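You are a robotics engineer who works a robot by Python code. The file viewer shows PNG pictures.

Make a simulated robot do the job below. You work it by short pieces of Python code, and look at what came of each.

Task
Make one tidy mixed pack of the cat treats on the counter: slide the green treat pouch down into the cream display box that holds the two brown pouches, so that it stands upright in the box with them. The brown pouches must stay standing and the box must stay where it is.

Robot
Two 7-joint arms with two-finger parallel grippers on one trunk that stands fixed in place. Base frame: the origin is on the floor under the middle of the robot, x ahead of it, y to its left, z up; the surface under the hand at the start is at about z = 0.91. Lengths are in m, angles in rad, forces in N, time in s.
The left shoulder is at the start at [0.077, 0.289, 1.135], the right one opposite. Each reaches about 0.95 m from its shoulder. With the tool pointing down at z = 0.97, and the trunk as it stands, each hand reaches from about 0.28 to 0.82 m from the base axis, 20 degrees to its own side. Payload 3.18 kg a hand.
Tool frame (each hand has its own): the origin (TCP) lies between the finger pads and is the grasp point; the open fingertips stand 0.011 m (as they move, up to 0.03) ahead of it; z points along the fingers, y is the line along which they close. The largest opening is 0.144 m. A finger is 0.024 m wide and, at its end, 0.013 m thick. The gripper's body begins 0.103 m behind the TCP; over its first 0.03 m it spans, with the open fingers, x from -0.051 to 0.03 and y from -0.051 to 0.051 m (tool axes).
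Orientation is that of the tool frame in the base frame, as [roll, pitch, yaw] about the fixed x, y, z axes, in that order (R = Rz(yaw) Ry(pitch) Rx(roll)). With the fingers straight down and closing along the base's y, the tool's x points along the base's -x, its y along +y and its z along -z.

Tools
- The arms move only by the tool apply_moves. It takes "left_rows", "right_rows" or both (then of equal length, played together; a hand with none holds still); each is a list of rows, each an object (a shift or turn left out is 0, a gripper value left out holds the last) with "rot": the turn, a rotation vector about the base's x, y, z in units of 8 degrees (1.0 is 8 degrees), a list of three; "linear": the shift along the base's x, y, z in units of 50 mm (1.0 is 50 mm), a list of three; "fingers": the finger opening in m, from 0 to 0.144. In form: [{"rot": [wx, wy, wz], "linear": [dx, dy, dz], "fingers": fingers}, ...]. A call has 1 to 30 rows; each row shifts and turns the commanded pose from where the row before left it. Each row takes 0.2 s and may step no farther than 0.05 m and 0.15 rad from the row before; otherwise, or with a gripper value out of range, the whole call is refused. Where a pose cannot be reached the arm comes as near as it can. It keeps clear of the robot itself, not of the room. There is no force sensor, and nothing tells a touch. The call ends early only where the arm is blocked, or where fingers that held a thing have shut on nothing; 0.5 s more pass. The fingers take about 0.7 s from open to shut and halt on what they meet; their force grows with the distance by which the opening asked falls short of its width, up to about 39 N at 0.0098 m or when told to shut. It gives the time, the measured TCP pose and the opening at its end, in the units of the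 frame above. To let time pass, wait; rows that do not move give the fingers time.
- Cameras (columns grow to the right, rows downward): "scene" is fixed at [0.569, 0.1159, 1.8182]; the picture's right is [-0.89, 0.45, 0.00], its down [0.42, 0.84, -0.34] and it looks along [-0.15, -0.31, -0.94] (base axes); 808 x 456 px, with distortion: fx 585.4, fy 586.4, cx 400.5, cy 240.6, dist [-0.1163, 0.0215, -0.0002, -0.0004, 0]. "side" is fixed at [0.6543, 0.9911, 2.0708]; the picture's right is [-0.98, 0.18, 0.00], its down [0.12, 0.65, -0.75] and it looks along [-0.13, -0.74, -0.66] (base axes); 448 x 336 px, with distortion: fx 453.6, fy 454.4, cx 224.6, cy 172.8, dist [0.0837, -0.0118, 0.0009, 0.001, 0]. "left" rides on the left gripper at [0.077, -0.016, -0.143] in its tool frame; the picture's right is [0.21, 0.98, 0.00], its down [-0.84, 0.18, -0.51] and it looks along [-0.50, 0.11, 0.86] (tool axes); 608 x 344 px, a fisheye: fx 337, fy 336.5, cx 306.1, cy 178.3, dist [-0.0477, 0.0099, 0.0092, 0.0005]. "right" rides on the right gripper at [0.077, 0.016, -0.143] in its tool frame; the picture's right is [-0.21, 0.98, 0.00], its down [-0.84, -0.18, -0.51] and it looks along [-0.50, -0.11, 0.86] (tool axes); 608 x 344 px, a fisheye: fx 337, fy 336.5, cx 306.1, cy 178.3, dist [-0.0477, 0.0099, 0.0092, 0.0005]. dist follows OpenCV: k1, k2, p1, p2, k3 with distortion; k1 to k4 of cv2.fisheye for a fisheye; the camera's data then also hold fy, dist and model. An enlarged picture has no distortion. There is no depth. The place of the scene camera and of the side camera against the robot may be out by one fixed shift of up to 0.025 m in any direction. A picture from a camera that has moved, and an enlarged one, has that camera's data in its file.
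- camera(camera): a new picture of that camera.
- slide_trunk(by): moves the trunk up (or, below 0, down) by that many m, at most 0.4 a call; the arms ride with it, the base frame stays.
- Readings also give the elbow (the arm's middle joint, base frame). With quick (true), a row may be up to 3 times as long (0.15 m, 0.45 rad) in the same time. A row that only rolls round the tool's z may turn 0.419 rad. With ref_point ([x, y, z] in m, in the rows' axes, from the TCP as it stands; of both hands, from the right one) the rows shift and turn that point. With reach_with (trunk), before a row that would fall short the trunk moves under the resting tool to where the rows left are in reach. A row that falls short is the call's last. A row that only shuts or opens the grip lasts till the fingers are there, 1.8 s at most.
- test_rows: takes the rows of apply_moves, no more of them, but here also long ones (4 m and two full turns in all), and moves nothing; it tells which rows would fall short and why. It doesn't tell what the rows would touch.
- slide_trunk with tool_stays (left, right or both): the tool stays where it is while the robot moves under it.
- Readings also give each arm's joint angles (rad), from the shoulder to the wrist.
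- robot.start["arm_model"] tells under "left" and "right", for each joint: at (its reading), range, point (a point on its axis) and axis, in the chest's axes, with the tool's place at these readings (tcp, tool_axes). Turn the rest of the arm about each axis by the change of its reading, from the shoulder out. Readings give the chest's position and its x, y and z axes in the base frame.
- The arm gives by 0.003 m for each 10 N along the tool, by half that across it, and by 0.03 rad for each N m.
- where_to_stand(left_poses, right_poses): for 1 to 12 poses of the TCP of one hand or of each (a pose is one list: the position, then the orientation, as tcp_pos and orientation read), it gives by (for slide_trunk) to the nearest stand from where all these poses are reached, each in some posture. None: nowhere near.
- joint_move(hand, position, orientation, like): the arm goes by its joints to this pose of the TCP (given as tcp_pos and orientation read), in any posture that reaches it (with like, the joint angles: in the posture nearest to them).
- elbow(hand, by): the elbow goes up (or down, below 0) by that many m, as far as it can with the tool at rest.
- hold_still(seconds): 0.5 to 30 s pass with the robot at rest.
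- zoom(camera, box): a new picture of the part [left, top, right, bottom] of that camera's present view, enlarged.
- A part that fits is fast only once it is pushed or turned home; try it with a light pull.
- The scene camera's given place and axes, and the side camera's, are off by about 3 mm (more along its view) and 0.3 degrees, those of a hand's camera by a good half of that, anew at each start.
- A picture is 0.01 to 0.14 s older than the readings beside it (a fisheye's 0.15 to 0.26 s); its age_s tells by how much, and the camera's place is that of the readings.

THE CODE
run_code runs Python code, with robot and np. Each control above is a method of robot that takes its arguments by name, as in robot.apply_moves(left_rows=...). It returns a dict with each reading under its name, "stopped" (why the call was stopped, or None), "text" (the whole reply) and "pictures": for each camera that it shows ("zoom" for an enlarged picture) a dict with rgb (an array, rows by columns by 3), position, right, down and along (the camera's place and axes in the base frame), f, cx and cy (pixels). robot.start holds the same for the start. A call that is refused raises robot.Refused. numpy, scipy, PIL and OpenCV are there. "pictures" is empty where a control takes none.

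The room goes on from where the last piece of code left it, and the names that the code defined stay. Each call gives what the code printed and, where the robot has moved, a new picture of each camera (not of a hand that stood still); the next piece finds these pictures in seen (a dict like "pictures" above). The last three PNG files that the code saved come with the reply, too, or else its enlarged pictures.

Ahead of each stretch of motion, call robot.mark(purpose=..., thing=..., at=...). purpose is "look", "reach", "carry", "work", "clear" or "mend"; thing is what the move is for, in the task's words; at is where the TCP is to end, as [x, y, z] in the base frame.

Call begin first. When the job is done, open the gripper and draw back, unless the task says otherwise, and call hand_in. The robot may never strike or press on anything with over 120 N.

Request:
begin()

```text
The code runs in /workdir/runs/start0.
time: 0.0
left_tcp_pos: [0.4166, 0.0456, 1.1397]
left_orientation: [3.14, 0.0, -3.137]
left_finger_gap: 0.1441
left_joint angles: [2.229, 0.319, -1.44, 1.782, -1.758, 2.155, -2.344]
left_elbow: [0.3793, 0.3717, 1.3166]
right_tcp_pos: [0.5171, -0.4877, 1.2414]
right_orientation: [-3.141, 0.001, 3.14]
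right_finger_gap: 0.1436
right_joint angles: [-0.201, 2.431, 0.492, 1.267, -1.602, 2.248, 2.487]
right_elbow: [0.1934, -0.5137, 1.3986]
trunk travel left (down, up): [-0.217, 0.152]
chest position: [0.0564, 0.0007, 1.1373]
chest axes: [[0.9918, 0.0004, -0.1279], [-0.0004, 1.0, 0.0], [0.1279, 0.0001, 0.9918]]
at 0 s; pictures: scene, right, left, side
```

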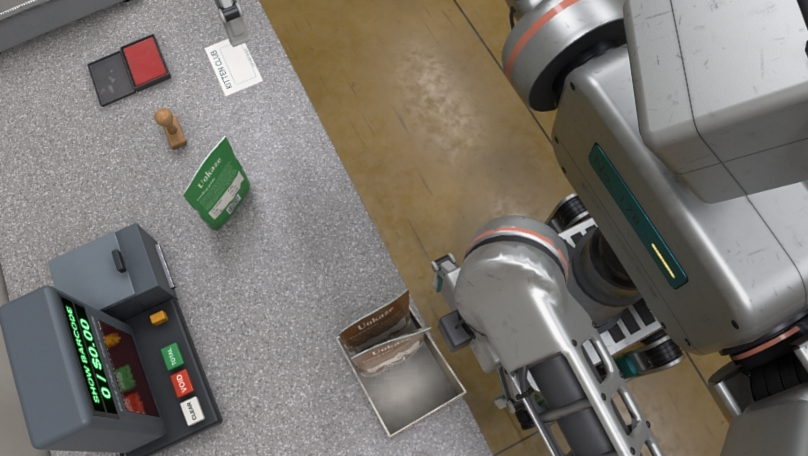

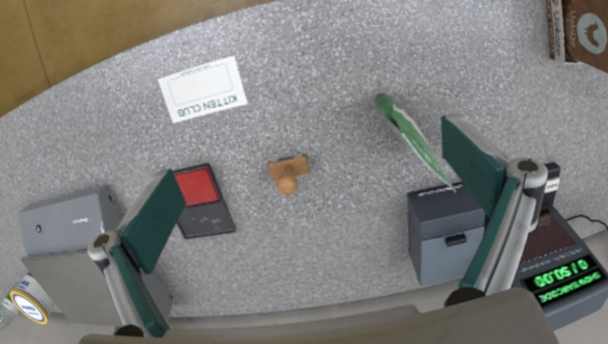

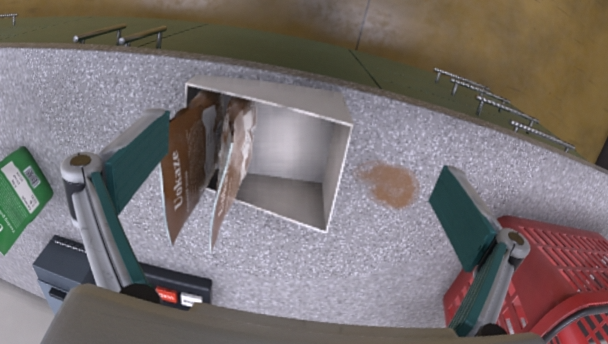

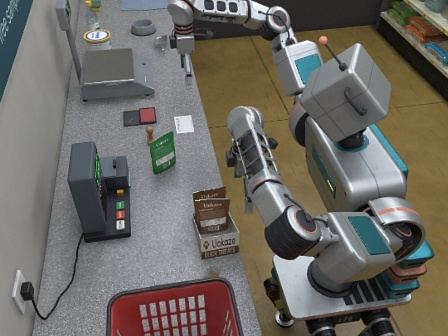

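```python
import numpy as np, cv2
from PIL import Image
S=robot.start
print(S.keys())
for k,v in S['pictures'].items():
    print(k,{a:(b if a!='rgb' else b.shape) for a,b in v.items()})
print(S['arm_model'])
z1=robot.zoom(camera='scene',box=[160,120,290,240])
z2=robot.zoom(camera='scene',box=[320,275,490,445])
z3=robot.zoom(camera='side',box=[135,120,195,180])
for z in (z1,z2,z3):
    print({a:(b if a!='rgb' else b.shape) for a,b in z['pictures']['zoom'].items()})
```

```text
dict_keys(['stopped', 'text', 'time', 'left_tcp_pos', 'left_orientation', 'left_finger_gap', 'left_joint angles', 'left_elbow', 'right_tcp_pos', 'right_orientation', 'right_finger_gap', 'right_joint angles', 'right_elbow', 'trunk travel left (down, up)', 'chest position', 'chest axes', 'pictures', 'arm_model'])
scene {'position': array([0.569 , 0.1159, 1.8182]), 'right': array([-0.8949,  0.4463,  0.    ]), 'down': array([ 0.4189,  0.8401, -0.3446]), 'along': array([-0.1538, -0.3084, -0.9388]), 'f': 585.4, 'cx': 400.5, 'cy': 240.6, 'fy': 586.4, 'dist': array([-0.1163,  0.0215, -0.0002, -0.0004,  0.    ]), 'model': 'radial', 'age_s': 0.049, 'rgb': (456, 808, 3)}
right {'position': array([ 0.4412, -0.4716,  1.3837]), 'right': array([2.103e-01, 9.776e-01, 9.000e-04]), 'down': array([ 0.8417, -0.1815,  0.5085]), 'along': array([ 0.4972, -0.1062, -0.861 ]), 'f': 337.0, 'cx': 306.1, 'cy': 178.3, 'fy': 336.5, 'dist': array([-0.0477,  0.0099,  0.0092,  0.0005]), 'model': 'fisheye', 'age_s': 0.248, 'rgb': (344, 608, 3)}
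left {'position': array([0.3391, 0.0293, 1.2809]), 'right': array([-0.2123,  0.9772, -0.0023]), 'down': array([0.8419, 0.1841, 0.5074]), 'along': array([ 0.4962,  0.1058, -0.8618]), 'f': 337.0, 'cx': 306.1, 'cy': 178.3, 'fy': 336.5, 'dist': array([-0.0477,  0.0099,  0.0092,  0.0005]), 'model': 'fisheye', 'age_s': 0.19, 'rgb': (344, 608, 3)}
side {'position': array([0.6543, 0.9911, 2.0708]), 'right': array([-0.9839,  0.1787,  0.    ]), 'down': array([ 0.1184,  0.6518, -0.7491]), 'along': array([-0.1339, -0.737 , -0.6625]), 'f': 453.6, 'cx': 224.6, 'cy': 172.8, 'fy': 454.4, 'dist': array([ 0.0837, -0.0118,  0.0009,  0.001 ,  0.    ]), 'model': 'radial', 'age_s': 0.021, 'rgb': (336, 448, 3)}
{'left': {'at': [2.22948, 0.31974, -1.43937, 1.78198, -1.75737, 2.15531, -2.34433], 'range': [[-1.15192, 2.96706], [-0.40143, 2.56563], [-2.56563, 2.56563], [0.03491, 2.51327], [-2.86234, 2.86234], [-2.86234, 2.86234], [-3.00197, 3.00197]], 'point': [[0.02, 0.2156, 0.0], [0.02, 0.2886, 0.0], [0.102, 0.3229, 0.0635], [0.2985, 0.3735, 0.2207], [0.3231, 0.2709, 0.2582], [0.3243, 0.0456, 0.2962], [0.3313, 0.0456, 0.2416]], 'axis': [[0.0, -1.0, 0.0], [-0.612, 0.0, 0.7908], [-0.7508, -0.3143, -0.581], [0.6393, -0.1244, -0.7588], [-0.0051, 0.9861, -0.166], [0.549, 0.6068, 0.5748], [-0.1278, 0.0004, 0.9918]], 'slides': [False, False, False, False, False, False, False], 'tcp': [0.3563, 0.0456, 0.0472], 'tool_axes': [[-0.9918, -0.0028, -0.1278], [-0.0027, 1.0, -0.0007], [0.1278, -0.0004, -0.9918]]}, 'right': {'at': [-0.20036, 2.43194, 0.49148, 1.26728, -1.60169, 2.24833, 2.48692], 'range': [[-1.15192, 2.96706], [-0.40143, 2.56563], [-2.56563, 2.56563], [0.03491, 2.51327], [-2.86234, 2.86234], [-2.86234, 2.86234], [-3.00197, 3.00197]], 'point': [[0.02, -0.2156, 0.0], [0.02, -0.2886, 0.0], [0.0365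, -0.3597, 0.0812], [0.1039, -0.5146, 0.2745], [0.1996, -0.5216, 0.3323], [0.4116, -0.488, 0.4105], [0.4187, -0.488, 0.356]], 'axis': [[0.0, -1.0, 0.0], [-0.98, 0.0, 0.1991], [0.151, -0.6516, 0.7434], [-0.3481, 0.6688, 0.6569], [0.9281, 0.1469, 0.3422], [0.5881, 0.6863, -0.4279], [0.1287, 0.0001, -0.9917]], 'slides': [False, False, False, False, False, False, False], 'tcp': [0.4439, -0.488, 0.1616], 'tool_axes': [[-0.9917, 0.0013, -0.1287], [0.0013, 1.0, 0.0003], [0.1287, 0.0001, -0.9917]]}}
{'position': array([0.569 , 0.1159, 1.8182]), 'right': array([-0.8949,  0.4463,  0.    ]), 'down': array([ 0.4189,  0.8401, -0.3446]), 'along': array([-0.1538, -0.3084, -0.9388]), 'f': 2170.1, 'cx': 1066.3, 'cy': 457.3, 'age_s': 0.049, 'rgb': (455, 808, 3)}
{'position': array([0.569 , 0.1159, 1.8182]), 'right': array([-0.8949,  0.4463,  0.    ]), 'down': array([ 0.4189,  0.8401, -0.3446]), 'along': array([-0.1538, -0.3084, -0.9388]), 'f': 1538.0, 'cx': 391.8, 'cy': -90.3, 'age_s': 0.049, 'rgb': (455, 808, 3)}
{'position': array([0.6543, 0.9911, 2.0708]), 'right': array([-0.9839,  0.1787,  0.    ]), 'down': array([ 0.1184,  0.6518, -0.7491]), 'along': array([-0.1339, -0.737 , -0.6625]), 'f': 2522.4, 'cx': 554.6, 'cy': 292.8, 'age_s': 0.021, 'rgb': (333, 448, 3)}
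at 0 s; pictures: 002_zoom.png, 003_zoom.png, 004_zoom.png
```

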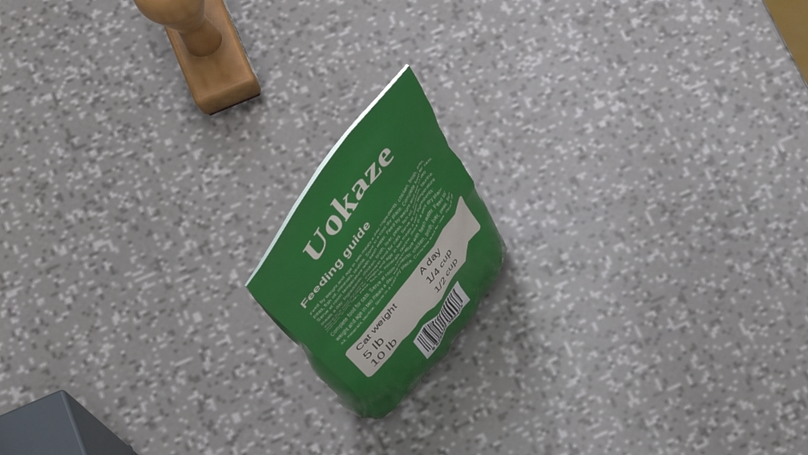

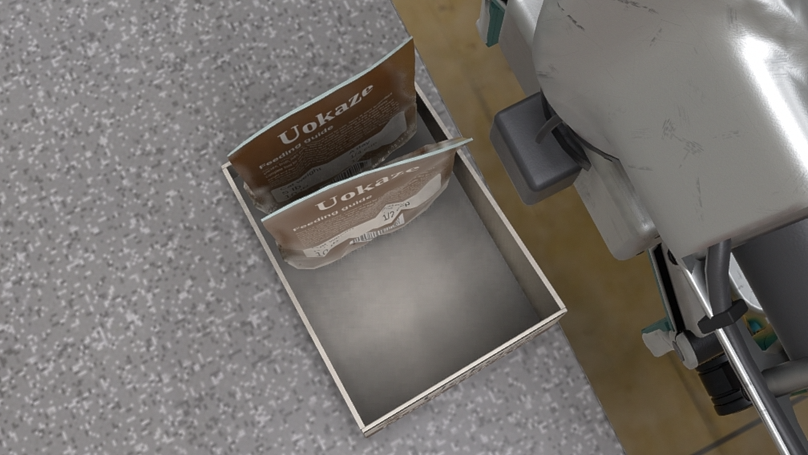

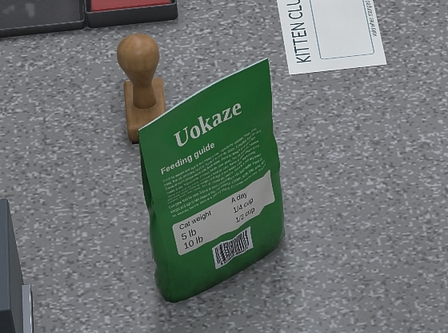

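```python
z4=robot.zoom(camera='side',box=[175,180,255,265])
z5=robot.zoom(camera='left',box=[145,60,365,260])
z6=robot.zoom(camera='right',box=[350,80,480,210])
for z in (z4,z5,z6):
    print({a:(b if a!='rgb' else b.shape) for a,b in z['pictures']['zoom'].items()})
```

```text
{'position': array([0.6543, 0.9911, 2.0708]), 'right': array([-0.9839,  0.1787,  0.    ]), 'down': array([ 0.1184,  0.6518, -0.7491]), 'along': array([-0.1339, -0.737 , -0.6625]), 'f': 1785.8, 'cx': 261.6, 'cy': -28.3, 'age_s': 0.021, 'rgb': (333, 448, 3)}
{'position': array([0.3391, 0.0293, 1.2809]), 'right': array([-0.2123,  0.9772, -0.0023]), 'down': array([0.8419, 0.1841, 0.5074]), 'along': array([ 0.4962,  0.1058, -0.8618]), 'f': 821.3, 'cx': 455.2, 'cy': 359.0, 'age_s': 0.19, 'rgb': (608, 608, 3)}
{'position': array([ 0.4412, -0.4716,  1.3837]), 'right': array([2.103e-01, 9.776e-01, 9.000e-04]), 'down': array([ 0.8417, -0.1815,  0.5085]), 'along': array([ 0.4972, -0.1062, -0.861 ]), 'f': 1302.3, 'cx': -171.2, 'cy': 455.7, 'age_s': 0.248, 'rgb': (608, 608, 3)}
at 0 s; pictures: 005_zoom.png, 006_zoom.png, 007_zoom.png
```

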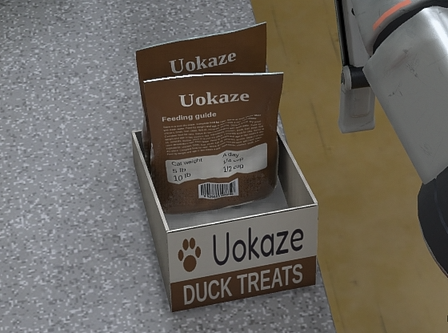

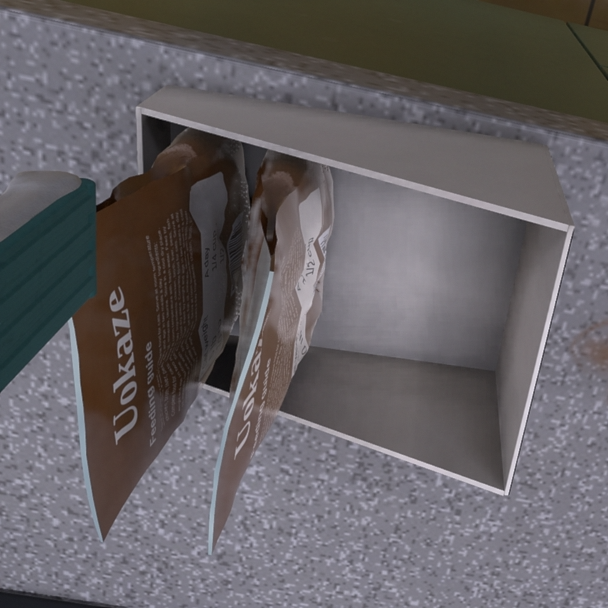

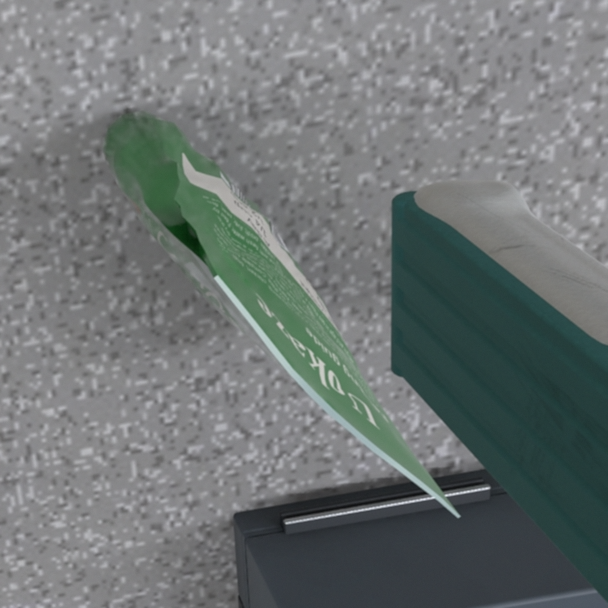

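```python
P=lambda z:z['pictures']['zoom']
def ray(c,u,v):
    if 'model' in c and c['model']=='fisheye':
        K=np.array([[c['f'],0,c['cx']],[0,c['fy'],c['cy']],[0,0,1.]])
        p=cv2.fisheye.undistortPoints(np.array([[[u,v]]],float),K,np.array(c['dist'],float))[0,0]
    elif 'model' in c:
        K=np.array([[c['f'],0,c['cx']],[0,c['fy'],c['cy']],[0,0,1.]])
        p=cv2.undistortPoints(np.array([[[u,v]]],float),K,np.array(c['dist'],float))[0,0]
    else:
        p=[(u-c['cx'])/c['f'],(v-c['cy'])/c['f']]
    d=np.array(c['along'])+p[0]*np.array(c['right'])+p[1]*np.array(c['down'])
    return np.array(c['position'],float),d/np.linalg.norm(d)
def proj(c,X):
    X=np.atleast_2d(X)-c['position']
    q=np.stack([X@c['right'],X@c['down'],X@c['along']],1)
    if 'model' in c:
        K=np.array([[c['f'],0,c['cx']],[0,c['fy'],c['cy']],[0,0,1.]])
        if c['model']=='fisheye':
            return cv2.fisheye.projectPoints(q[None],np.zeros(3),np.zeros(3),K,np.array(c['dist'],float))[0][0]
        return cv2.projectPoints(q,np.zeros(3),np.zeros(3),K,np.array(c['dist'],float))[0][:,0]
    return np.stack([q[:,0]/q[:,2]*c['f']+c['cx'],q[:,1]/q[:,2]*c['f']+c['cy']],1)
def tri(rs):
    A=np.zeros((3,3));b=np.zeros(3)
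    for o,d in rs:
        M=np.eye(3)-np.outer(d,d);A+=M;b+=M@o
    X=np.linalg.solve(A,b)
    return X.round(4),[round(float(np.linalg.norm(np.cross(X-o,d))),4) for o,d in rs]
def onz(r,z):
    o,d=r;return (o+d*(z-o[2])/d[2]).round(4)
obs={
 'gN':[(z1,408,65),(z3,268,58),(z6,216,277)],
 'gF':[(z1,246,286),(z3,139,128),(z6,459,517)],
 'box_near_left':[(z2,567,311),(z4,318,204),(z5,574,227)],
 'box_far_left':[(z2,363,433),(z4,166,231),(z5,508,494)],
 'box_far_right':[(z2,222,165),(z4,132,132)],
 'b2N':[(z2,472,140),(z4,284,73),(z5,272,271)],
 'b2F':[(z2,262,221),(z4,143,81),(z5,211,555)],
 'b1F':[(z2,228,157),(z4,135,51),(z5,103,542)],
 'b1N':[(z2,412,37),(z4,266,23)],
}
for k,o in obs.items():
    rs=[ray(P(z),u,v) for z,u,v in o]
    print(k,'fixed',tri(rs[:2]),'all',tri(rs))
from scipy.optimize import least_squares
fx=[z1,z2,z3,z4]
def rays(o,s):
    rs=[]
    for z,u,v in o:
        a,d=ray(P(z),u,v)
        if any(z is f for f in fx): a=a+s
        rs.append((a,d))
    return rs
def res(s):
    r=[]
    for k,o in obs.items():
        rs=rays(o,s)
        A=np.zeros((3,3));b=np.zeros(3)
        for a,d in rs:
            M=np.eye(3)-np.outer(d,d);A+=M;b+=M@a
        X=np.linalg.solve(A,b)
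        for a,d in rs: r+=list(np.cross(X-a,d))
    return np.array(r)
sol=least_squares(res,np.zeros(3));print(sol.x, np.sqrt(np.diag(np.linalg.inv(sol.jac.T@sol.jac)))*0.001)
sh=sol.x
for k,o in obs.items(): print(k,tri(rays(o,sh)))
```

```text
gN fixed (array([ 0.6016, -0.3924,  1.0691]), [0.0033, 0.0033]) all (array([ 0.5998, -0.3993,  1.0608]), [0.0055, 0.0027, 0.004])
gF fixed (array([ 0.6903, -0.3285,  1.0711]), [0.0028, 0.0028]) all (array([ 0.6897, -0.3342,  1.0635]), [0.0046, 0.0025, 0.0033])
box_near_left fixed (array([0.4492, 0.0859, 1.0066]), [0.0043, 0.0043]) all (array([0.4448, 0.0881, 1.0033]), [0.0085, 0.004, 0.0099])
box_far_left fixed (array([0.5696, 0.0926, 1.0083]), [0.0036, 0.0036]) all (array([0.567 , 0.0949, 1.0044]), [0.0068, 0.0041, 0.0082])
box_far_right fixed (array([ 0.5781, -0.0746,  0.9467]), [0.0037, 0.0037]) all (array([ 0.5781, -0.0746,  0.9467]), [0.0037, 0.0037])
b2N fixed (array([ 0.4596, -0.0052,  1.0639]), [0.0045, 0.0045]) all (array([ 0.4563, -0.0068,  1.0558]), [0.0066, 0.0052, 0.0061])
b2F fixed (array([ 0.5706, -0.015 ,  1.066 ]), [0.0033, 0.0033]) all (array([ 0.5696, -0.0157,  1.0607]), [0.0044, 0.0039, 0.004])
b1F fixed (array([ 0.5724, -0.0509,  1.0653]), [0.0033, 0.0033]) all (array([ 0.5717, -0.0531,  1.0595]), [0.0041, 0.0037, 0.0025])
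b1N fixed (array([ 0.4628, -0.0657,  1.0636]), [0.0041, 0.0041]) all (array([ 0.4628, -0.0657,  1.0636]), [0.0041, 0.0041])
[-0.01128218  0.00339478  0.00180084] [0.00118863 0.00066359 0.00187381]
gN (array([ 0.5915, -0.3978,  1.0631]), [0.0034, 0.0049, 0.0031])
gF (array([ 0.6811, -0.3335,  1.0653]), [0.0033, 0.0045, 0.0033])
box_near_left (array([0.4368, 0.0904, 1.0083]), [0.0055, 0.0033, 0.0029])
box_far_left (array([0.5576, 0.0969, 1.0095]), [0.0045, 0.0029, 0.0025])
box_far_right (array([ 0.5668, -0.0712,  0.9485]), [0.0037, 0.0037])
b2N (array([ 0.4476, -0.0024,  1.0639]), [0.0049, 0.0042, 0.001])
b2F (array([ 0.5592, -0.0117,  1.0672]), [0.0034, 0.0032, 0.0005])
b1F (array([ 0.5611, -0.0482,  1.0666]), [0.0033, 0.0033, 0.0005])
b1N (array([ 0.4515, -0.0623,  1.0654]), [0.0041, 0.0041])
at 0 s; pictures: none, as the robot has not moved
```

```python
obs['box_near_right']=[(z5,138,108)]
def rays(o,s):
    rs=[]
    for z,u,v in o:
        a,d=ray(P(z),u,v)
        if abs(a[2]-1.8182)<1e-3: a=a+s[:3]
        if abs(a[2]-2.0708)<1e-3: a=a+s[3:]
        rs.append((a,d))
    return rs
def res(s):
    r=[]
    for k,o in obs.items():
        if len(o)<2: continue
        rs=rays(o,s)
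        A=np.zeros((3,3));b=np.zeros(3)
        for a,d in rs:
            M=np.eye(3)-np.outer(d,d);A+=M;b+=M@a
        X=np.linalg.solve(A,b)
        for a,d in rs: r+=list(np.cross(X-a,d))
    return np.r_[r,s*0.05]
sol=least_squares(res,np.zeros(6));print(sol.x, np.sqrt(np.diag(np.linalg.inv(sol.jac.T@sol.jac)))*0.001)
sh=sol.x
for k,o in obs.items():
    if len(o)>1: print(k,tri(rays(o,sh)))
for k in ['left','right']:
    Image.fromarray(S['pictures'][k]['rgb']).resize((1824,1032),Image.LANCZOS).save(k+'_big.png')
```

```text
[-0.01519052  0.00730942  0.02075969 -0.00599355  0.0239794   0.02191104] [0.00121193 0.00079276 0.00299111 0.00129871 0.00417473 0.00425231]
gN (array([ 0.5912, -0.4005,  1.0677]), [0.0006, 0.0007, 0.0008])
gF (array([ 0.6822, -0.3364,  1.0678]), [0.0003, 0.0003, 0.0001])
box_near_left (array([0.435 , 0.0922, 1.0077]), [0.0005, 0.0003, 0.0003])
box_far_left (array([0.5579, 0.0988, 1.0077]), [0.0003, 0.0007, 0.0008])
box_far_right (array([ 0.5668, -0.0727,  0.9447]), [0.0001, 0.0001])
b2N (array([ 0.4457, -0.0014,  1.0656]), [0.0006, 0.0006, 0.0003])
b2F (array([ 0.5591, -0.0116,  1.0668]), [0.0003, 0.0004, 0.0001])
b1F (array([ 0.5611, -0.0485,  1.0663]), [0.0004, 0.0004, 0.0003])
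b1N (array([ 0.4489, -0.0631,  1.0653]), [0.0002, 0.0002])
at 0 s; pictures: left_big.png, right_big.png
```

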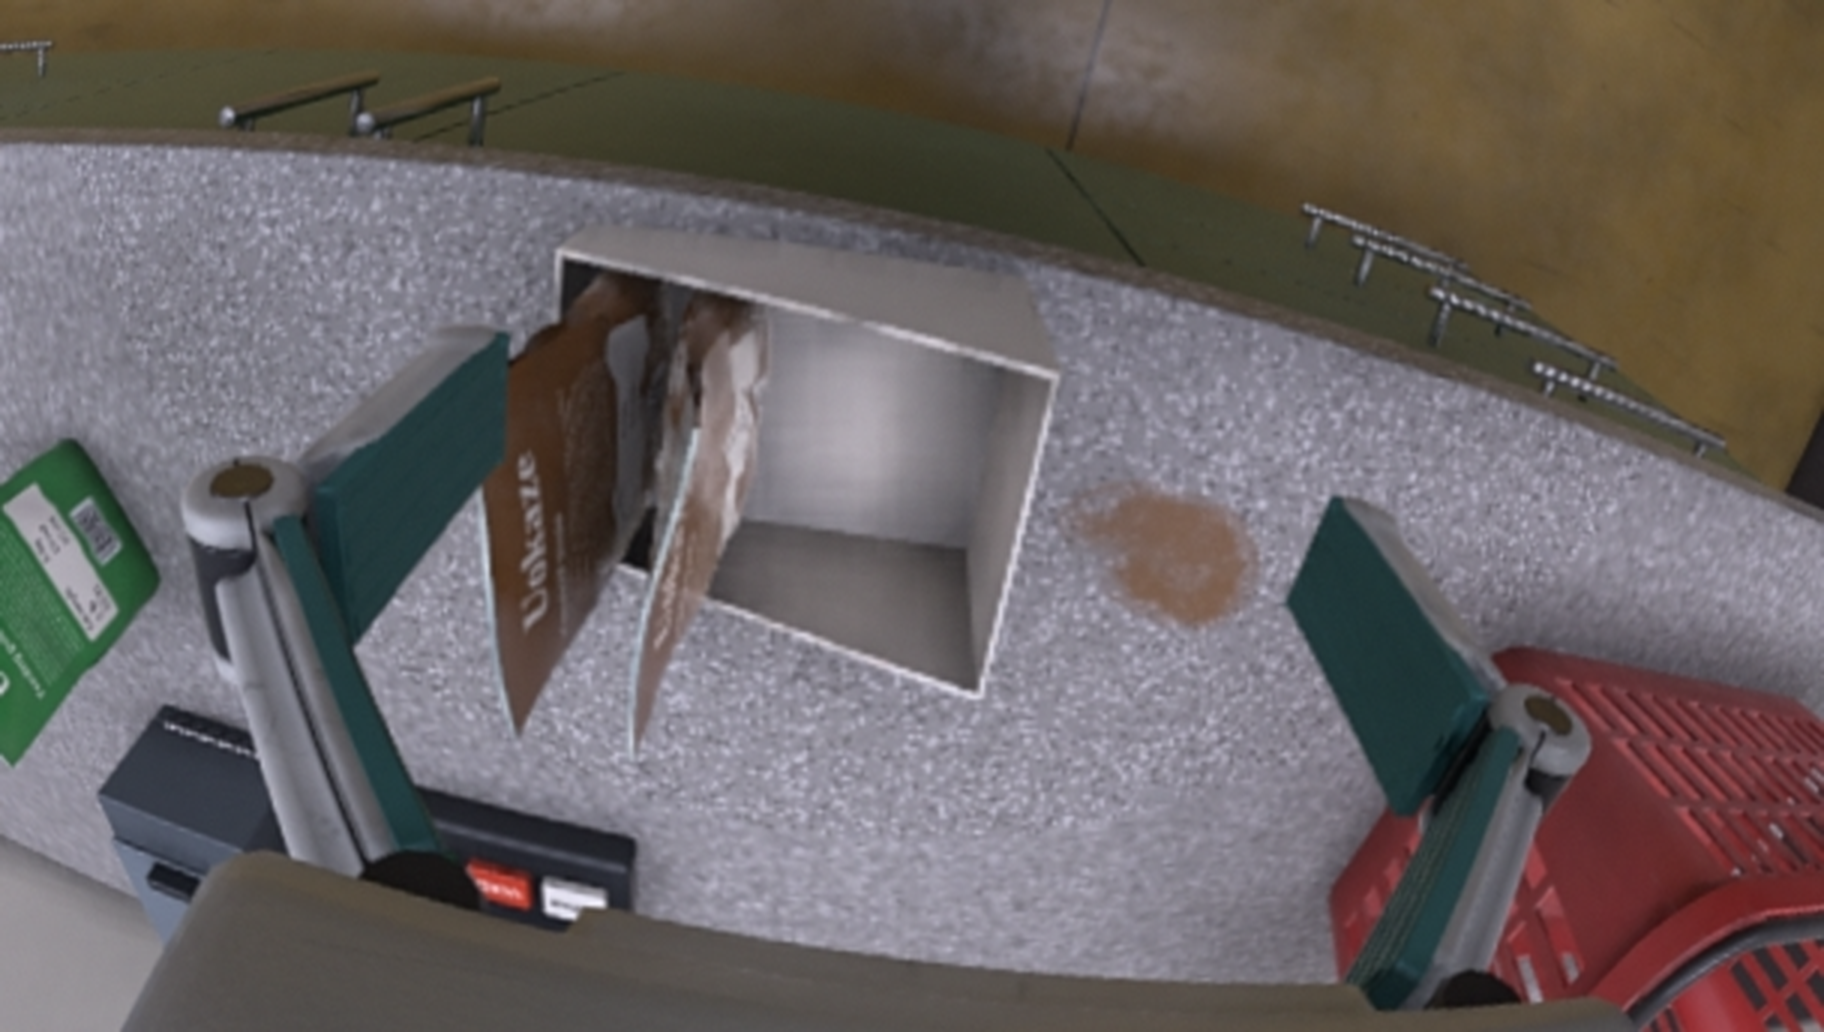

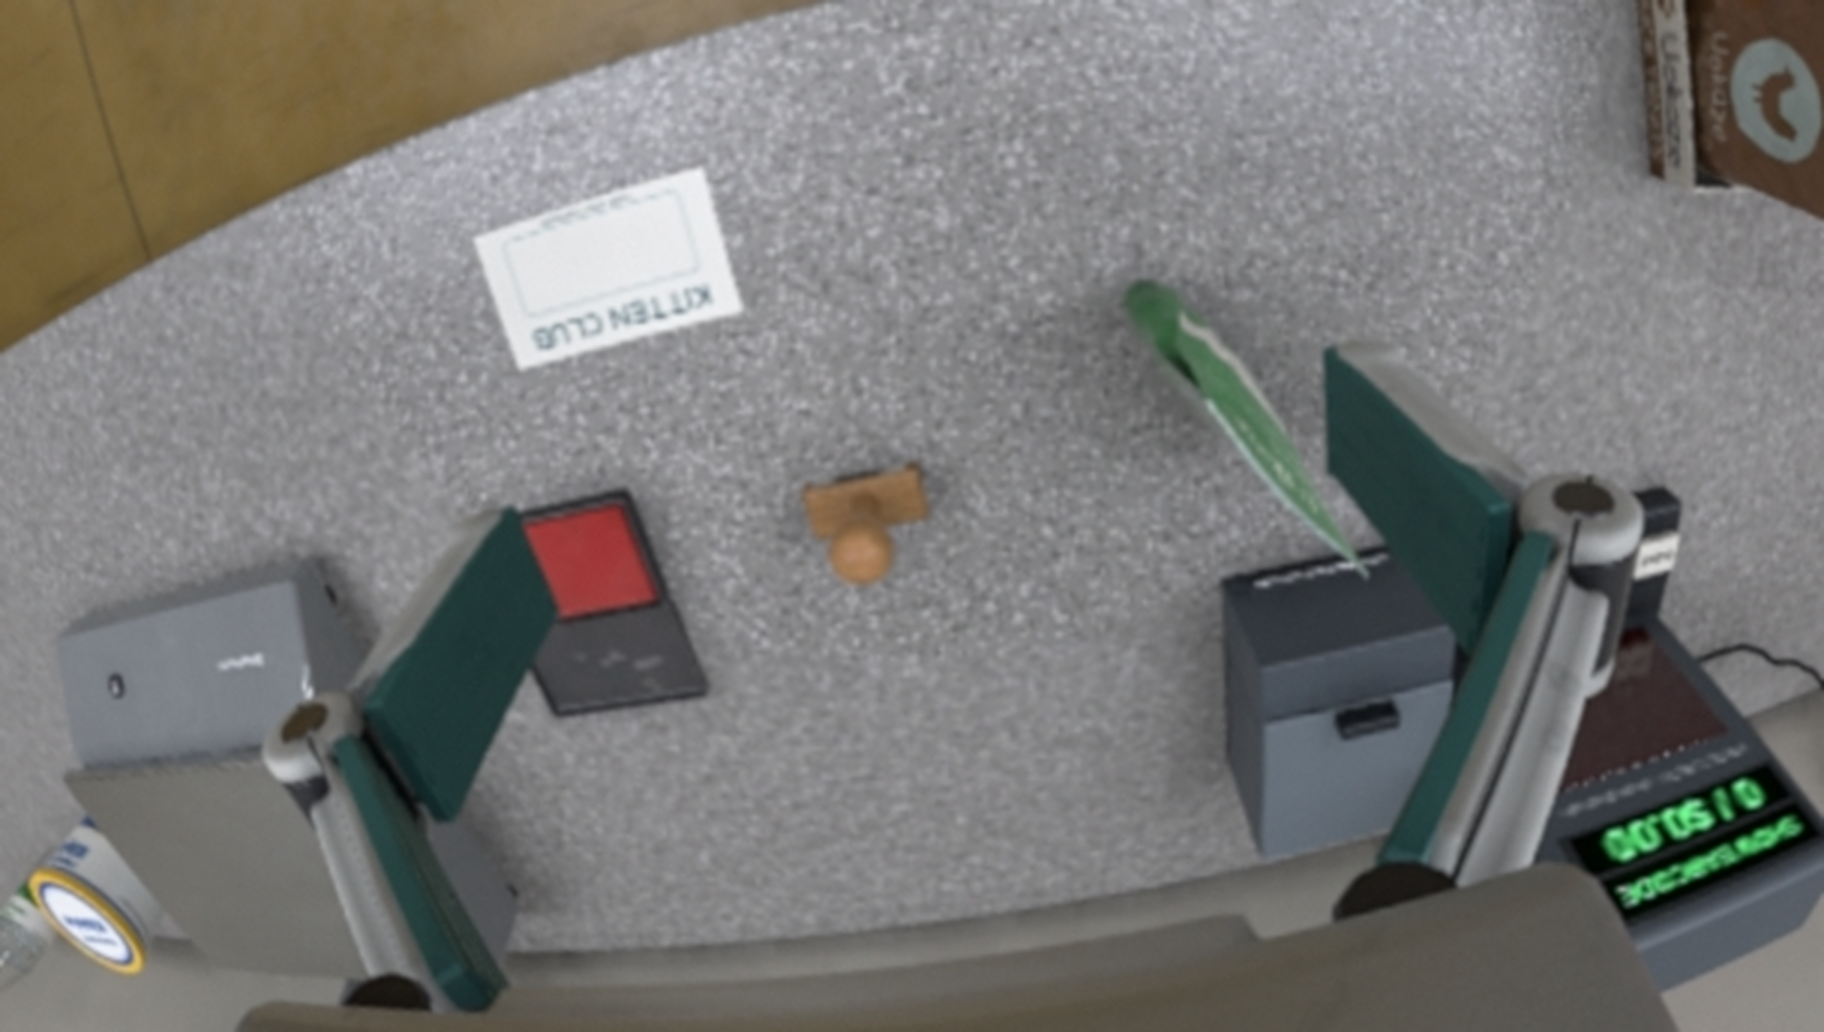

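```python
z7=robot.zoom(camera='left',box=[0,130,90,270])
z8=robot.zoom(camera='left',box=[225,85,360,240])
z9=robot.zoom(camera='scene',box=[345,335,475,445])
for z in (z7,z8,z9):
    print({a:(b if a!='rgb' else b.shape) for a,b in z['pictures']['zoom'].items()})
```

```text
{'position': array([0.3391, 0.0293, 1.2809]), 'right': array([-0.2123,  0.9772, -0.0023]), 'down': array([0.8419, 0.1841, 0.5074]), 'along': array([ 0.4962,  0.1058, -0.8618]), 'f': 937.3, 'cx': 1326.0, 'cy': 206.3, 'age_s': 0.19, 'rgb': (608, 608, 3)}
{'position': array([0.3391, 0.0293, 1.2809]), 'right': array([-0.2123,  0.9772, -0.0023]), 'down': array([0.8419, 0.1841, 0.5074]), 'along': array([ 0.4962,  0.1058, -0.8618]), 'f': 1260.1, 'cx': 358.7, 'cy': 368.5, 'age_s': 0.19, 'rgb': (608, 608, 3)}
{'position': array([0.569 , 0.1159, 1.8182]), 'right': array([-0.8949,  0.4463,  0.    ]), 'down': array([ 0.4189,  0.8401, -0.3446]), 'along': array([-0.1538, -0.3084, -0.9388]), 'f': 2361.6, 'cx': 364.6, 'cy': -381.7, 'age_s': 0.049, 'rgb': (455, 808, 3)}
at 0 s; pictures: 008_zoom.png, 009_zoom.png, 010_zoom.png
```

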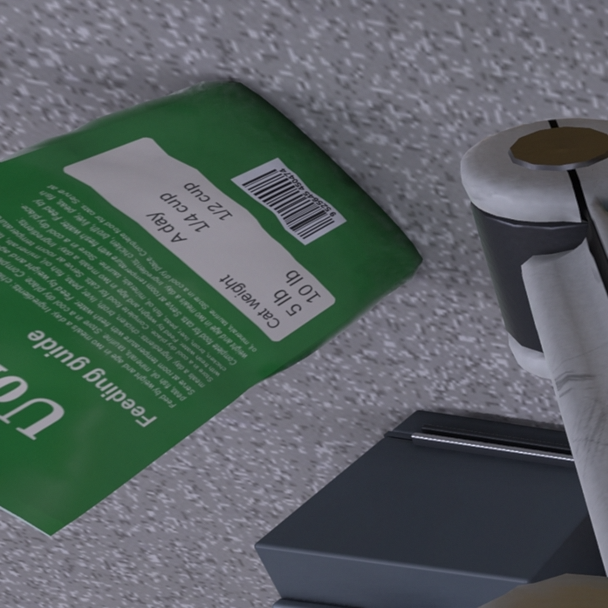

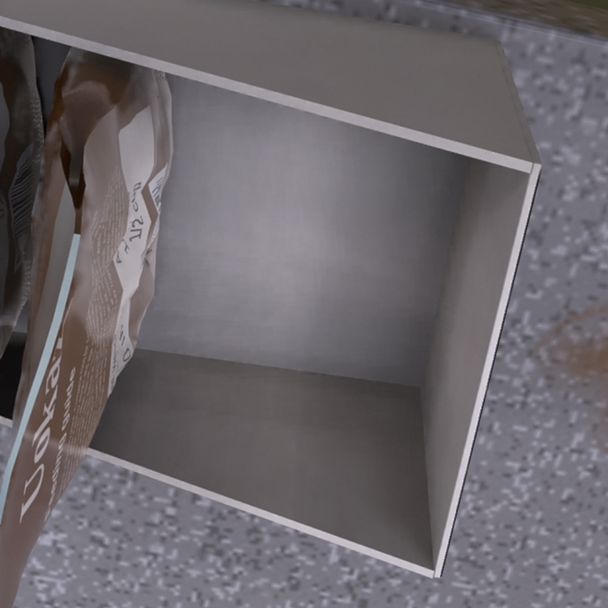

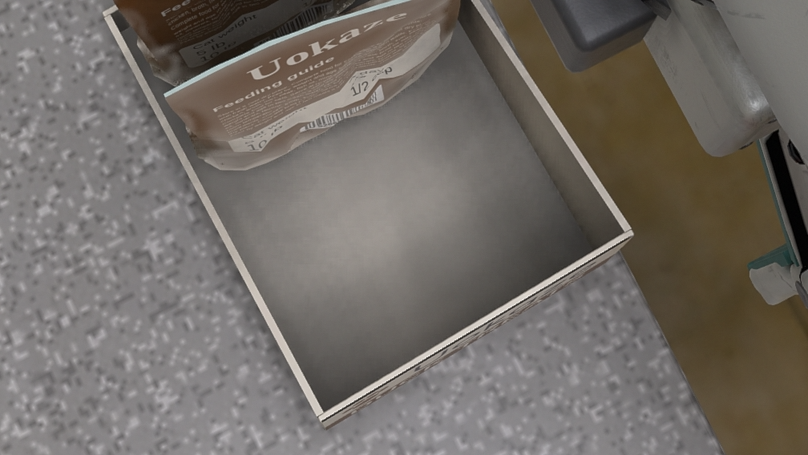

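```python
z10=robot.zoom(camera='right',box=[145,40,325,245])
z11=robot.zoom(camera='scene',box=[80,25,275,155])
z12=robot.zoom(camera='side',box=[115,95,205,145])
```

```text
at 0 s; pictures: 011_zoom.png, 012_zoom.png, 013_zoom.png
```

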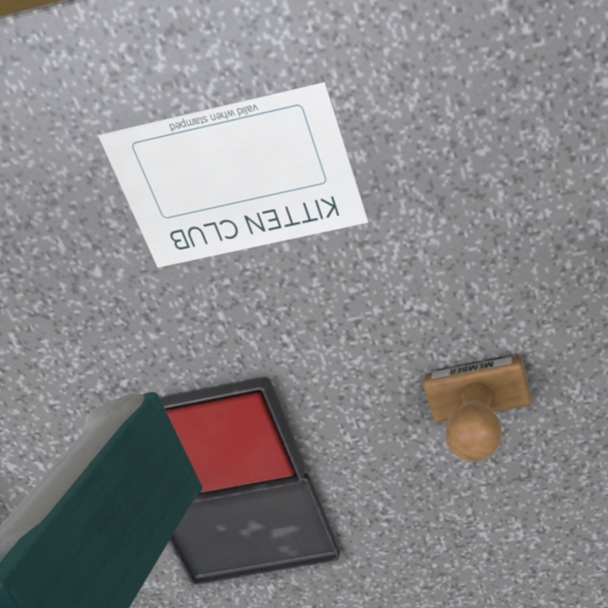

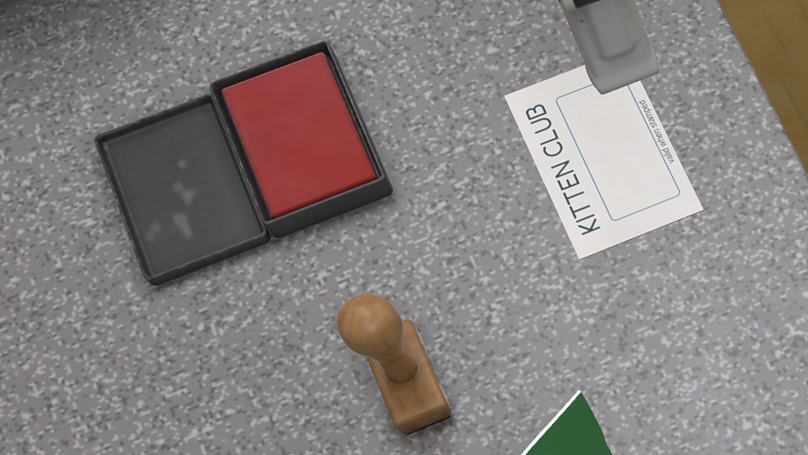

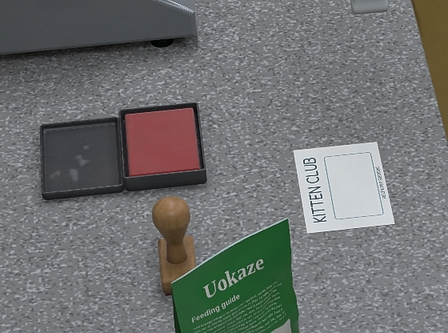

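```python
obs['gF'].append((z7,52,536))
obs['card1']=[(z10,325,83),(z11,703,209),(z12,394,224)]
obs['card2']=[(z10,368,222),(z11,580,259),(z12,305,234)]
obs['card3']=[(z10,159,267),(z11,505,95),(z12,293,150)]
obs['knob']=[(z10,473,432),(z11,369,325),(z12,171,214)]
obs['box_far_left_bot']=[(z9,326,430),(z4,173,311)]
obs['box_near_left_bot']=[(z8,500,41),(z4,316,284)]
obs['bar1']=[(z7,278,158),(z1,469,300),(z3,253,254)]
obs['bar2']=[(z7,346,221),(z1,427,358),(z3,216,270)]
obs['bar3']=[(z7,305,245),(z1,413,340),(z3,212,244)]
obs['bar4']=[(z7,232,180),(z1,458,282),(z3,250,227)]
obs['box_near_left']+=[(z8,541,165),(z9,634,235)]
obs['box_far_left']+=[(z8,440,577),(z9,321,422)]
sol=least_squares(res,np.zeros(6));print(sol.x, np.sqrt(np.diag(np.linalg.inv(sol.jac.T@sol.jac)))*0.001)
sh=sol.x
for k,o in obs.items():
    if len(o)>1: print(k,tri(rays(o,sh)))
R1=lambda z,u,v: rays([(z,u,v)],sh)[0]
print('inner far left floor',onz(R1(z8,421,386),0.91))
print('near right',onz(R1(z5,137,107),0.945))
print('b2 belly',[onz(R1(z9,u,v),0.93) for u,v in [(215,168),(245,170),(320,140),(385,103),(440,55)]])
print('b2 belly',[onz(R1(z8,u,v),0.93) for u,v in [(172,100),(172,150),(155,280)]])
print('green base',[onz(R1(z7,u,v),0.912) for u,v in [(232,80),(422,260)]])
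print('green base',[onz(R1(z6,u,v),0.915) for u,v in [(106,145),(125,113),(175,128)]])
print('green top mid',[onz(R1(z1,u,v),1.068) for u,v in [(408,65),(360,115),(320,168),(285,222),(246,286)]])
print('green top mid',[onz(R1(z6,u,v),1.068) for u,v in [(216,277),(290,372),(330,410),(400,468),(459,517)]])
sd=S['pictures']['side'];lf=S['pictures']['left']
a,d=ray(sd,230,282); print('basket',tri([(a+sh[3:],d),ray(lf,503,218)]))
sc=S['pictures']['scene']
a,d=ray(sd,92,143); a2,d2=ray(sc,50,287); print('register top',tri([(a+sh[3:],d),(a2+sh[:3],d2)]))
```

```text
[-0.01515271  0.00714105  0.02080281 -0.0059666   0.02432644  0.0228577 ] [0.00050674 0.00059789 0.00132484 0.00059636 0.00284667 0.00250024]
gN (array([ 0.5912, -0.4006,  1.0681]), [0.0005, 0.0005, 0.0006])
gF (array([ 0.682 , -0.3369,  1.067 ]), [0.0002, 0.001, 0.001, 0.0016])
box_near_left (array([0.435 , 0.0921, 1.0077]), [0.0005, 0.0006, 0.0003, 0.0005, 0.0005])
box_far_left (array([0.5578, 0.0988, 1.0079]), [0.0004, 0.001, 0.0008, 0.0006, 0.0002])
box_far_right (array([ 0.5668, -0.0728,  0.9452]), [0.0001, 0.0001])
b2N (array([ 0.4456, -0.0015,  1.066 ]), [0.0008, 0.0006, 0.0002])
b2F (array([ 0.5591, -0.0117,  1.0671]), [0.0003, 0.0005, 0.0003])
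b1F (array([ 0.5611, -0.0486,  1.0666]), [0.0004, 0.0003, 0.0001])
b1N (array([ 0.4489, -0.0632,  1.0659]), [0.0003, 0.0003])
card1 (array([ 0.4929, -0.5856,  0.9157]), [0.0016, 0.0008, 0.0009])
card2 (array([ 0.5691, -0.5865,  0.9143]), [0.0006, 0.0015, 0.0009])
card3 (array([ 0.5679, -0.7094,  0.9191]), [0.0006, 0.0008, 0.0004])
knob (array([ 0.6807, -0.5505,  0.9755]), [0.0005, 0.0003, 0.0005])
box_far_left_bot (array([0.5571, 0.0994, 0.9086]), [0.001, 0.001])
box_near_left_bot (array([0.4343, 0.0922, 0.9075]), [0.0, 0.0])
bar1 (array([ 0.6161, -0.3697,  0.9234]), [0.0022, 0.0003, 0.0025])
bar2 (array([ 0.6433, -0.35  ,  0.9266]), [0.0005, 0.0003, 0.0003])
bar3 (array([ 0.6436, -0.3506,  0.9475]), [0.0013, 0.0007, 0.0017])
bar4 (array([ 0.6157, -0.3691,  0.9458]), [0.0006, 0.0005, 0.0002])
inner far left floor [0.5549 0.0973 0.91  ]
near right [ 0.4449 -0.0795  0.945 ]
b2 belly [array([ 0.5542, -0.0028,  0.93  ]), array([0.5444, 0.0029, 0.93  ]), array([0.5141, 0.0055, 0.93  ]), array([0.4858, 0.0041, 0.93  ]), array([ 0.4587, -0.0028,  0.93  ])]
b2 belly [array([0.4651, 0.001 , 0.93  ]), array([0.4802, 0.0031, 0.93  ]), array([0.5235, 0.0038, 0.93  ])]
green base [array([ 0.5899, -0.3921,  0.912 ]), array([ 0.6719, -0.3377,  0.912 ])]
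green base [array([ 0.604 , -0.4023,  0.915 ]), array([ 0.5937, -0.3944,  0.915 ]), array([ 0.603 , -0.3771,  0.915 ])]
green top mid [array([ 0.5907, -0.4009,  1.068 ]), array([ 0.6161, -0.3879,  1.068 ]), array([ 0.6386, -0.3725,  1.068 ]), array([ 0.659 , -0.3561,  1.068 ]), array([ 0.6819, -0.3366,  1.068 ])]
green top mid [array([ 0.5919, -0.4006,  1.068 ]), array([ 0.6241, -0.3827,  1.068 ]), array([ 0.6383, -0.3723,  1.068 ]), array([ 0.6616, -0.3532,  1.068 ]), array([ 0.6822, -0.3364,  1.068 ])]
basket (array([0.4948, 0.2832, 1.0257]), [0.0054, 0.0054])
register top (array([ 0.8634, -0.2388,  1.1659]), [0.0031, 0.0031])
at 0 s; pictures: none, as the robot has not moved
```

```python
from scipy.spatial.transform import Rotation as Rot
def ease(n):
    t=np.arange(n+1)/n; return 3*t**2-2*t**3
def mkrows(pts,rots=None,fing=None):
    rows=[]
    for i in range(1,len(pts)):
        r={'linear':((np.array(pts[i])-np.array(pts[i-1]))/0.05).tolist()}
        if rots is not None: r['rot']=(np.degrees(np.array(rots[i])-np.array(rots[i-1]))/8).tolist()
        if fing is not None: r['fingers']=float(fing[i])
        rows.append(r)
    return rows
def line(d,rv=(0,0,0),n=6,f=None):
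    s=ease(n)
    return mkrows(np.outer(s,d),np.outer(s,rv),None if f is None else f[0]+(f[1]-f[0])*s)
pR=np.array(S['right_tcp_pos']);pL=np.array(S['left_tcp_pos'])
pre=np.array([0.6378,-0.371,1.125])
Lp=np.array([0.4166,0.29,1.15])
rr=line(pre-pR,(0,0,np.radians(35.2)),9,(0.144,0.05))
lr=line(Lp-pL,(0,0,0),9)
def one(d,yaw=0): return {'linear':(np.array(d)/0.05).tolist(),'rot':[0,0,yaw/8]}
ext=[one([0,0,-0.065]),one([0,0,0.1]),one([-0.06,0.15,0.1],-15),one([-0.078,0.263,0],-17),one([0,0,-0.2])]
t=robot.test_rows(right_rows=rr+ext,left_rows=lr+[one([0,0,0])]*len(ext))
print(t['text'])
```

```text
right hand would fall short: row 12, 13, 14 (row 12: joint 2 at its end (1 is at the shoulder); short by 0.106 m and 0.157 rad; the last pose is in reach with the trunk moved by 0.05 m; with reach_with the robot looks for a place from which the rows are in reach)
at 0 s; pictures: scene, side
```

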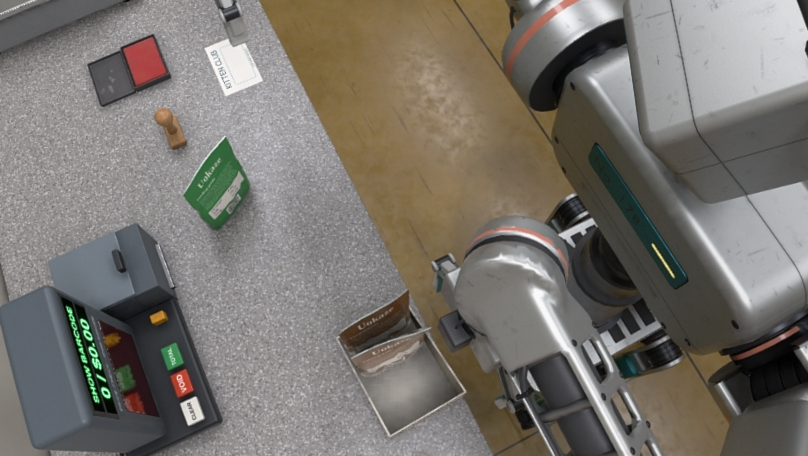

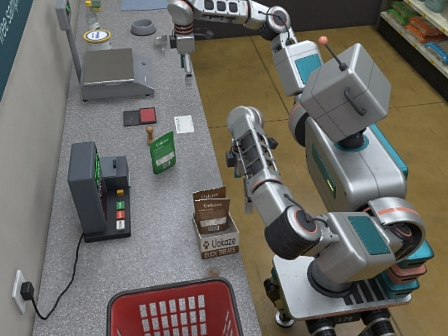

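```python
AM=S['arm_model']
Cp=np.array(S['chest position']);CA=np.array(S['chest axes']).T
def fk(h,q,Cp=Cp,CA=CA,allp=False):
    m=AM[h];R=np.eye(3);t=np.zeros(3);pts=[]
    for i in range(7):
        p=np.array(m['point'][i]);a=np.array(m['axis'][i]);a=a/np.linalg.norm(a)
        pts.append(Cp+CA@(R@p+t))
        Ri=Rot.from_rotvec(a*(q[i]-m['at'][i])).as_matrix()
        t=R@(p-Ri@p)+t;R=R@Ri
    X=Cp+CA@(R@np.array(m['tcp'])+t);Rt=CA@R@np.array(m['tool_axes']).T
    return (X,Rt,np.array(pts)) if allp else (X,Rt)
print(fk('right',S['right_joint angles'],allp=True))
def Rt(yaw): return Rot.from_euler('xyz',[np.pi,0,np.pi+np.radians(yaw)]).as_matrix()
def ik(h,X,R,q0,Cp=Cp,CA=CA,w=1e-3):
    lo,hi=np.array(AM[h]['range']).T
    q0=np.clip(q0,lo+0.021,hi-0.021)
    def f(q):
        x,r=fk(h,q,Cp,CA)
        return np.r_[x-X,0.3*Rot.from_matrix(r@R.T).as_rotvec(),w*(q-q0)]
    s=least_squares(f,q0,bounds=(lo+0.02,hi-0.02))
    return s.x,np.linalg.norm(s.fun[:6])
rng=np.random.default_rng(0)
lo,hi=np.array(AM['right']['range']).T
for name,X,y in [('pre',pre,35.2),('over',[0.5,0.042,1.25],3.2),('in',[0.5,0.042,1.06],3.2)]:
    print(name)
    out=[]
    for i in range(40):
        q,e=ik('right',np.array(X),Rt(y),rng.uniform(lo,hi))
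        if e<1e-3: out.append(np.r_[q,fk('right',q,allp=True)[2][3]])
    out=np.array(out);out=out[np.argsort(out[:,0])]
    np.set_printoptions(linewidth=200,suppress=True,precision=3)
    print(out)
print(robot.where_to_stand(right_poses=[list(pre)+[np.pi,0,-np.pi+0.614],[0.5,0.042,1.25,np.pi,0,-np.pi+0.056],[0.5,0.042,1.06,np.pi,0,-np.pi+0.056]])['text'])
```

```text
(array([ 0.51767227, -0.48735367,  1.24052673]), array([[-1.00002907e+00,  1.03682955e-03,  9.64149128e-04],
       [ 1.00017765e-03,  1.00000020e+00,  6.69091373e-04],
       [-9.63555537e-04,  7.48299904e-04, -1.00002840e+00]]), array([[ 0.07632224, -0.214892  ,  1.134742  ],
       [ 0.07635144, -0.287892  ,  1.134742  ],
       [ 0.10315865, -0.35905513,  1.2130854 ],
       [ 0.19485692, -0.51408856,  1.39599468],
       [ 0.29717187, -0.52110649,  1.44106138],
       [ 0.5174318 , -0.4874965 ,  1.49151684],
       [ 0.51751171, -0.48746521,  1.43655567]]))
pre
[[-0.885  2.458  1.288  1.18   2.759 -2.273  0.687  0.337 -0.494  1.287]
 [-0.712  2.526  0.939  1.18   2.842 -2.039  0.47   0.321 -0.477  1.329]
 [-0.711  2.526  0.938  1.18   2.842 -2.039  0.47   0.321 -0.477  1.329]
 [-0.694  2.537  0.9    1.18  -1.625  2.015  2.248  0.319 -0.474  1.334]
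 [-0.683  2.545  0.874  1.18  -1.599  1.999  2.249  0.318 -0.472  1.337]
 [-0.682  2.545  0.873  1.18  -1.598  1.999  2.248  0.318 -0.472  1.337]
 [-0.682  2.545  0.873  1.18  -1.597  1.999  2.249  0.318 -0.472  1.337]
 [-0.681  2.546  0.871  1.18  -1.595  1.997  2.249  0.318 -0.472  1.337]
 [ 1.953  0.683 -1.285  1.179 -2.828  2.842  1.78   0.366 -0.494  1.219]
 [ 1.953  0.683 -1.286  1.179 -2.828  2.842  1.78   0.366 -0.494  1.219]
 [ 1.968  0.686 -1.314  1.179  2.842 -2.794  1.149  0.364 -0.495  1.222]
 [ 1.991  0.691 -1.358  1.179  2.812 -2.73   1.09   0.362 -0.496  1.227]
 [ 2.194  0.694 -1.735  1.179  2.747 -2.361  0.765  0.342 -0.497  1.272]
 [ 2.224  0.69  -1.792  1.179  2.752 -2.318  0.727  0.34  -0.496  1.279]
 [ 2.336 -0.381  2.009  1.179 -1.496 -2.027 -0.628  0.364 -0.179  1.331]
 [ 2.337 -0.381  2.01   1.18   0.293  2.027  1.161  0.364 -0.179  1.331]
 [ 2.387 -0.356  2.113  1.18  -1.612 -1.959 -0.629  0.357 -0.186  1.345]
 [ 2.498  0.567 -2.358  1.18  -1.504  1.945  2.247  0.315 -0.465  1.348]
 [ 2.568 -0.191  2.546  1.18  -2.104 -1.728 -0.541  0.329 -0.236  1.394]
 [ 2.568  0.493 -2.546  1.18  -1.305  1.841  2.227  0.309 -0.445  1.369]]
over
[[ 2.576 -0.098 -1.893  0.96  -1.439  2.237 -2.982  0.314 -0.223  1.405]
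 [ 2.577 -0.099 -1.894  0.961 -1.437  2.236 -2.982  0.314 -0.223  1.405]
 [ 2.579 -0.099 -1.898  0.961 -1.432  2.234 -2.982  0.313 -0.222  1.405]
 [ 2.582 -0.1   -1.904  0.962 -1.424  2.23  -2.982  0.312 -0.222  1.406]
 [ 2.782 -0.225 -2.351  0.959 -2.637 -2.072  1.421  0.26  -0.185  1.434]
 [ 2.826 -0.272 -2.467  0.959 -2.528 -2.058  1.345  0.247 -0.171  1.436]]
in
[[ 1.773  0.003 -1.159  1.452  2.692 -2.634  2.508  0.438 -0.26   1.174]
 [ 1.79   0.01  -1.182  1.452 -2.573  2.585 -2.779  0.438 -0.263  1.18 ]
 [ 1.839  0.028 -1.245  1.452  2.636 -2.465  2.368  0.436 -0.269  1.195]
 [ 1.957  0.059 -1.398  1.452  2.607 -2.232  2.183  0.428 -0.278  1.233]
 [ 1.972  0.061 -1.416  1.452  2.607 -2.207  2.164  0.427 -0.279  1.238]
 [ 1.988  0.063 -1.436  1.452  2.608 -2.18   2.142  0.425 -0.28   1.243]
 [ 1.993  0.064 -1.442  1.452  2.608 -2.172  2.136  0.425 -0.28   1.244]
 [ 2.081  0.07  -1.555  1.452  2.625 -2.033  2.025  0.415 -0.282  1.271]
 [ 2.121  0.07  -1.606  1.452  2.638 -1.975  1.978  0.41  -0.282  1.283]
 [ 2.193  0.064 -1.697  1.452  2.669 -1.876  1.893  0.4   -0.28   1.304]
 [ 2.246  0.056 -1.765  1.453 -1.574  1.807 -2.442  0.391 -0.277  1.319]
 [ 2.249  0.055 -1.769  1.452  2.701 -1.803  1.827  0.391 -0.277  1.32 ]
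 [ 2.319  0.038 -1.858  1.453 -1.444  1.718 -2.448  0.379 -0.272  1.339]
 [ 2.425 -0.002 -1.997  1.452  2.842 -1.598  1.612  0.357 -0.259  1.367]
 [ 2.425 -0.002 -1.998  1.452  2.842 -1.597  1.611  0.357 -0.259  1.367]
 [ 2.713 -0.212 -2.401  1.453 -0.631  1.357 -2.74   0.282 -0.191  1.421]
 [ 2.782 -0.293 -2.51   1.453 -0.454  1.334 -2.854  0.26  -0.165  1.426]
 [ 2.782 -0.295 -2.511  1.452 -2.842 -1.334  1.036  0.259 -0.165  1.426]]
by: 0.1
at 0 s; pictures: scene, side
```

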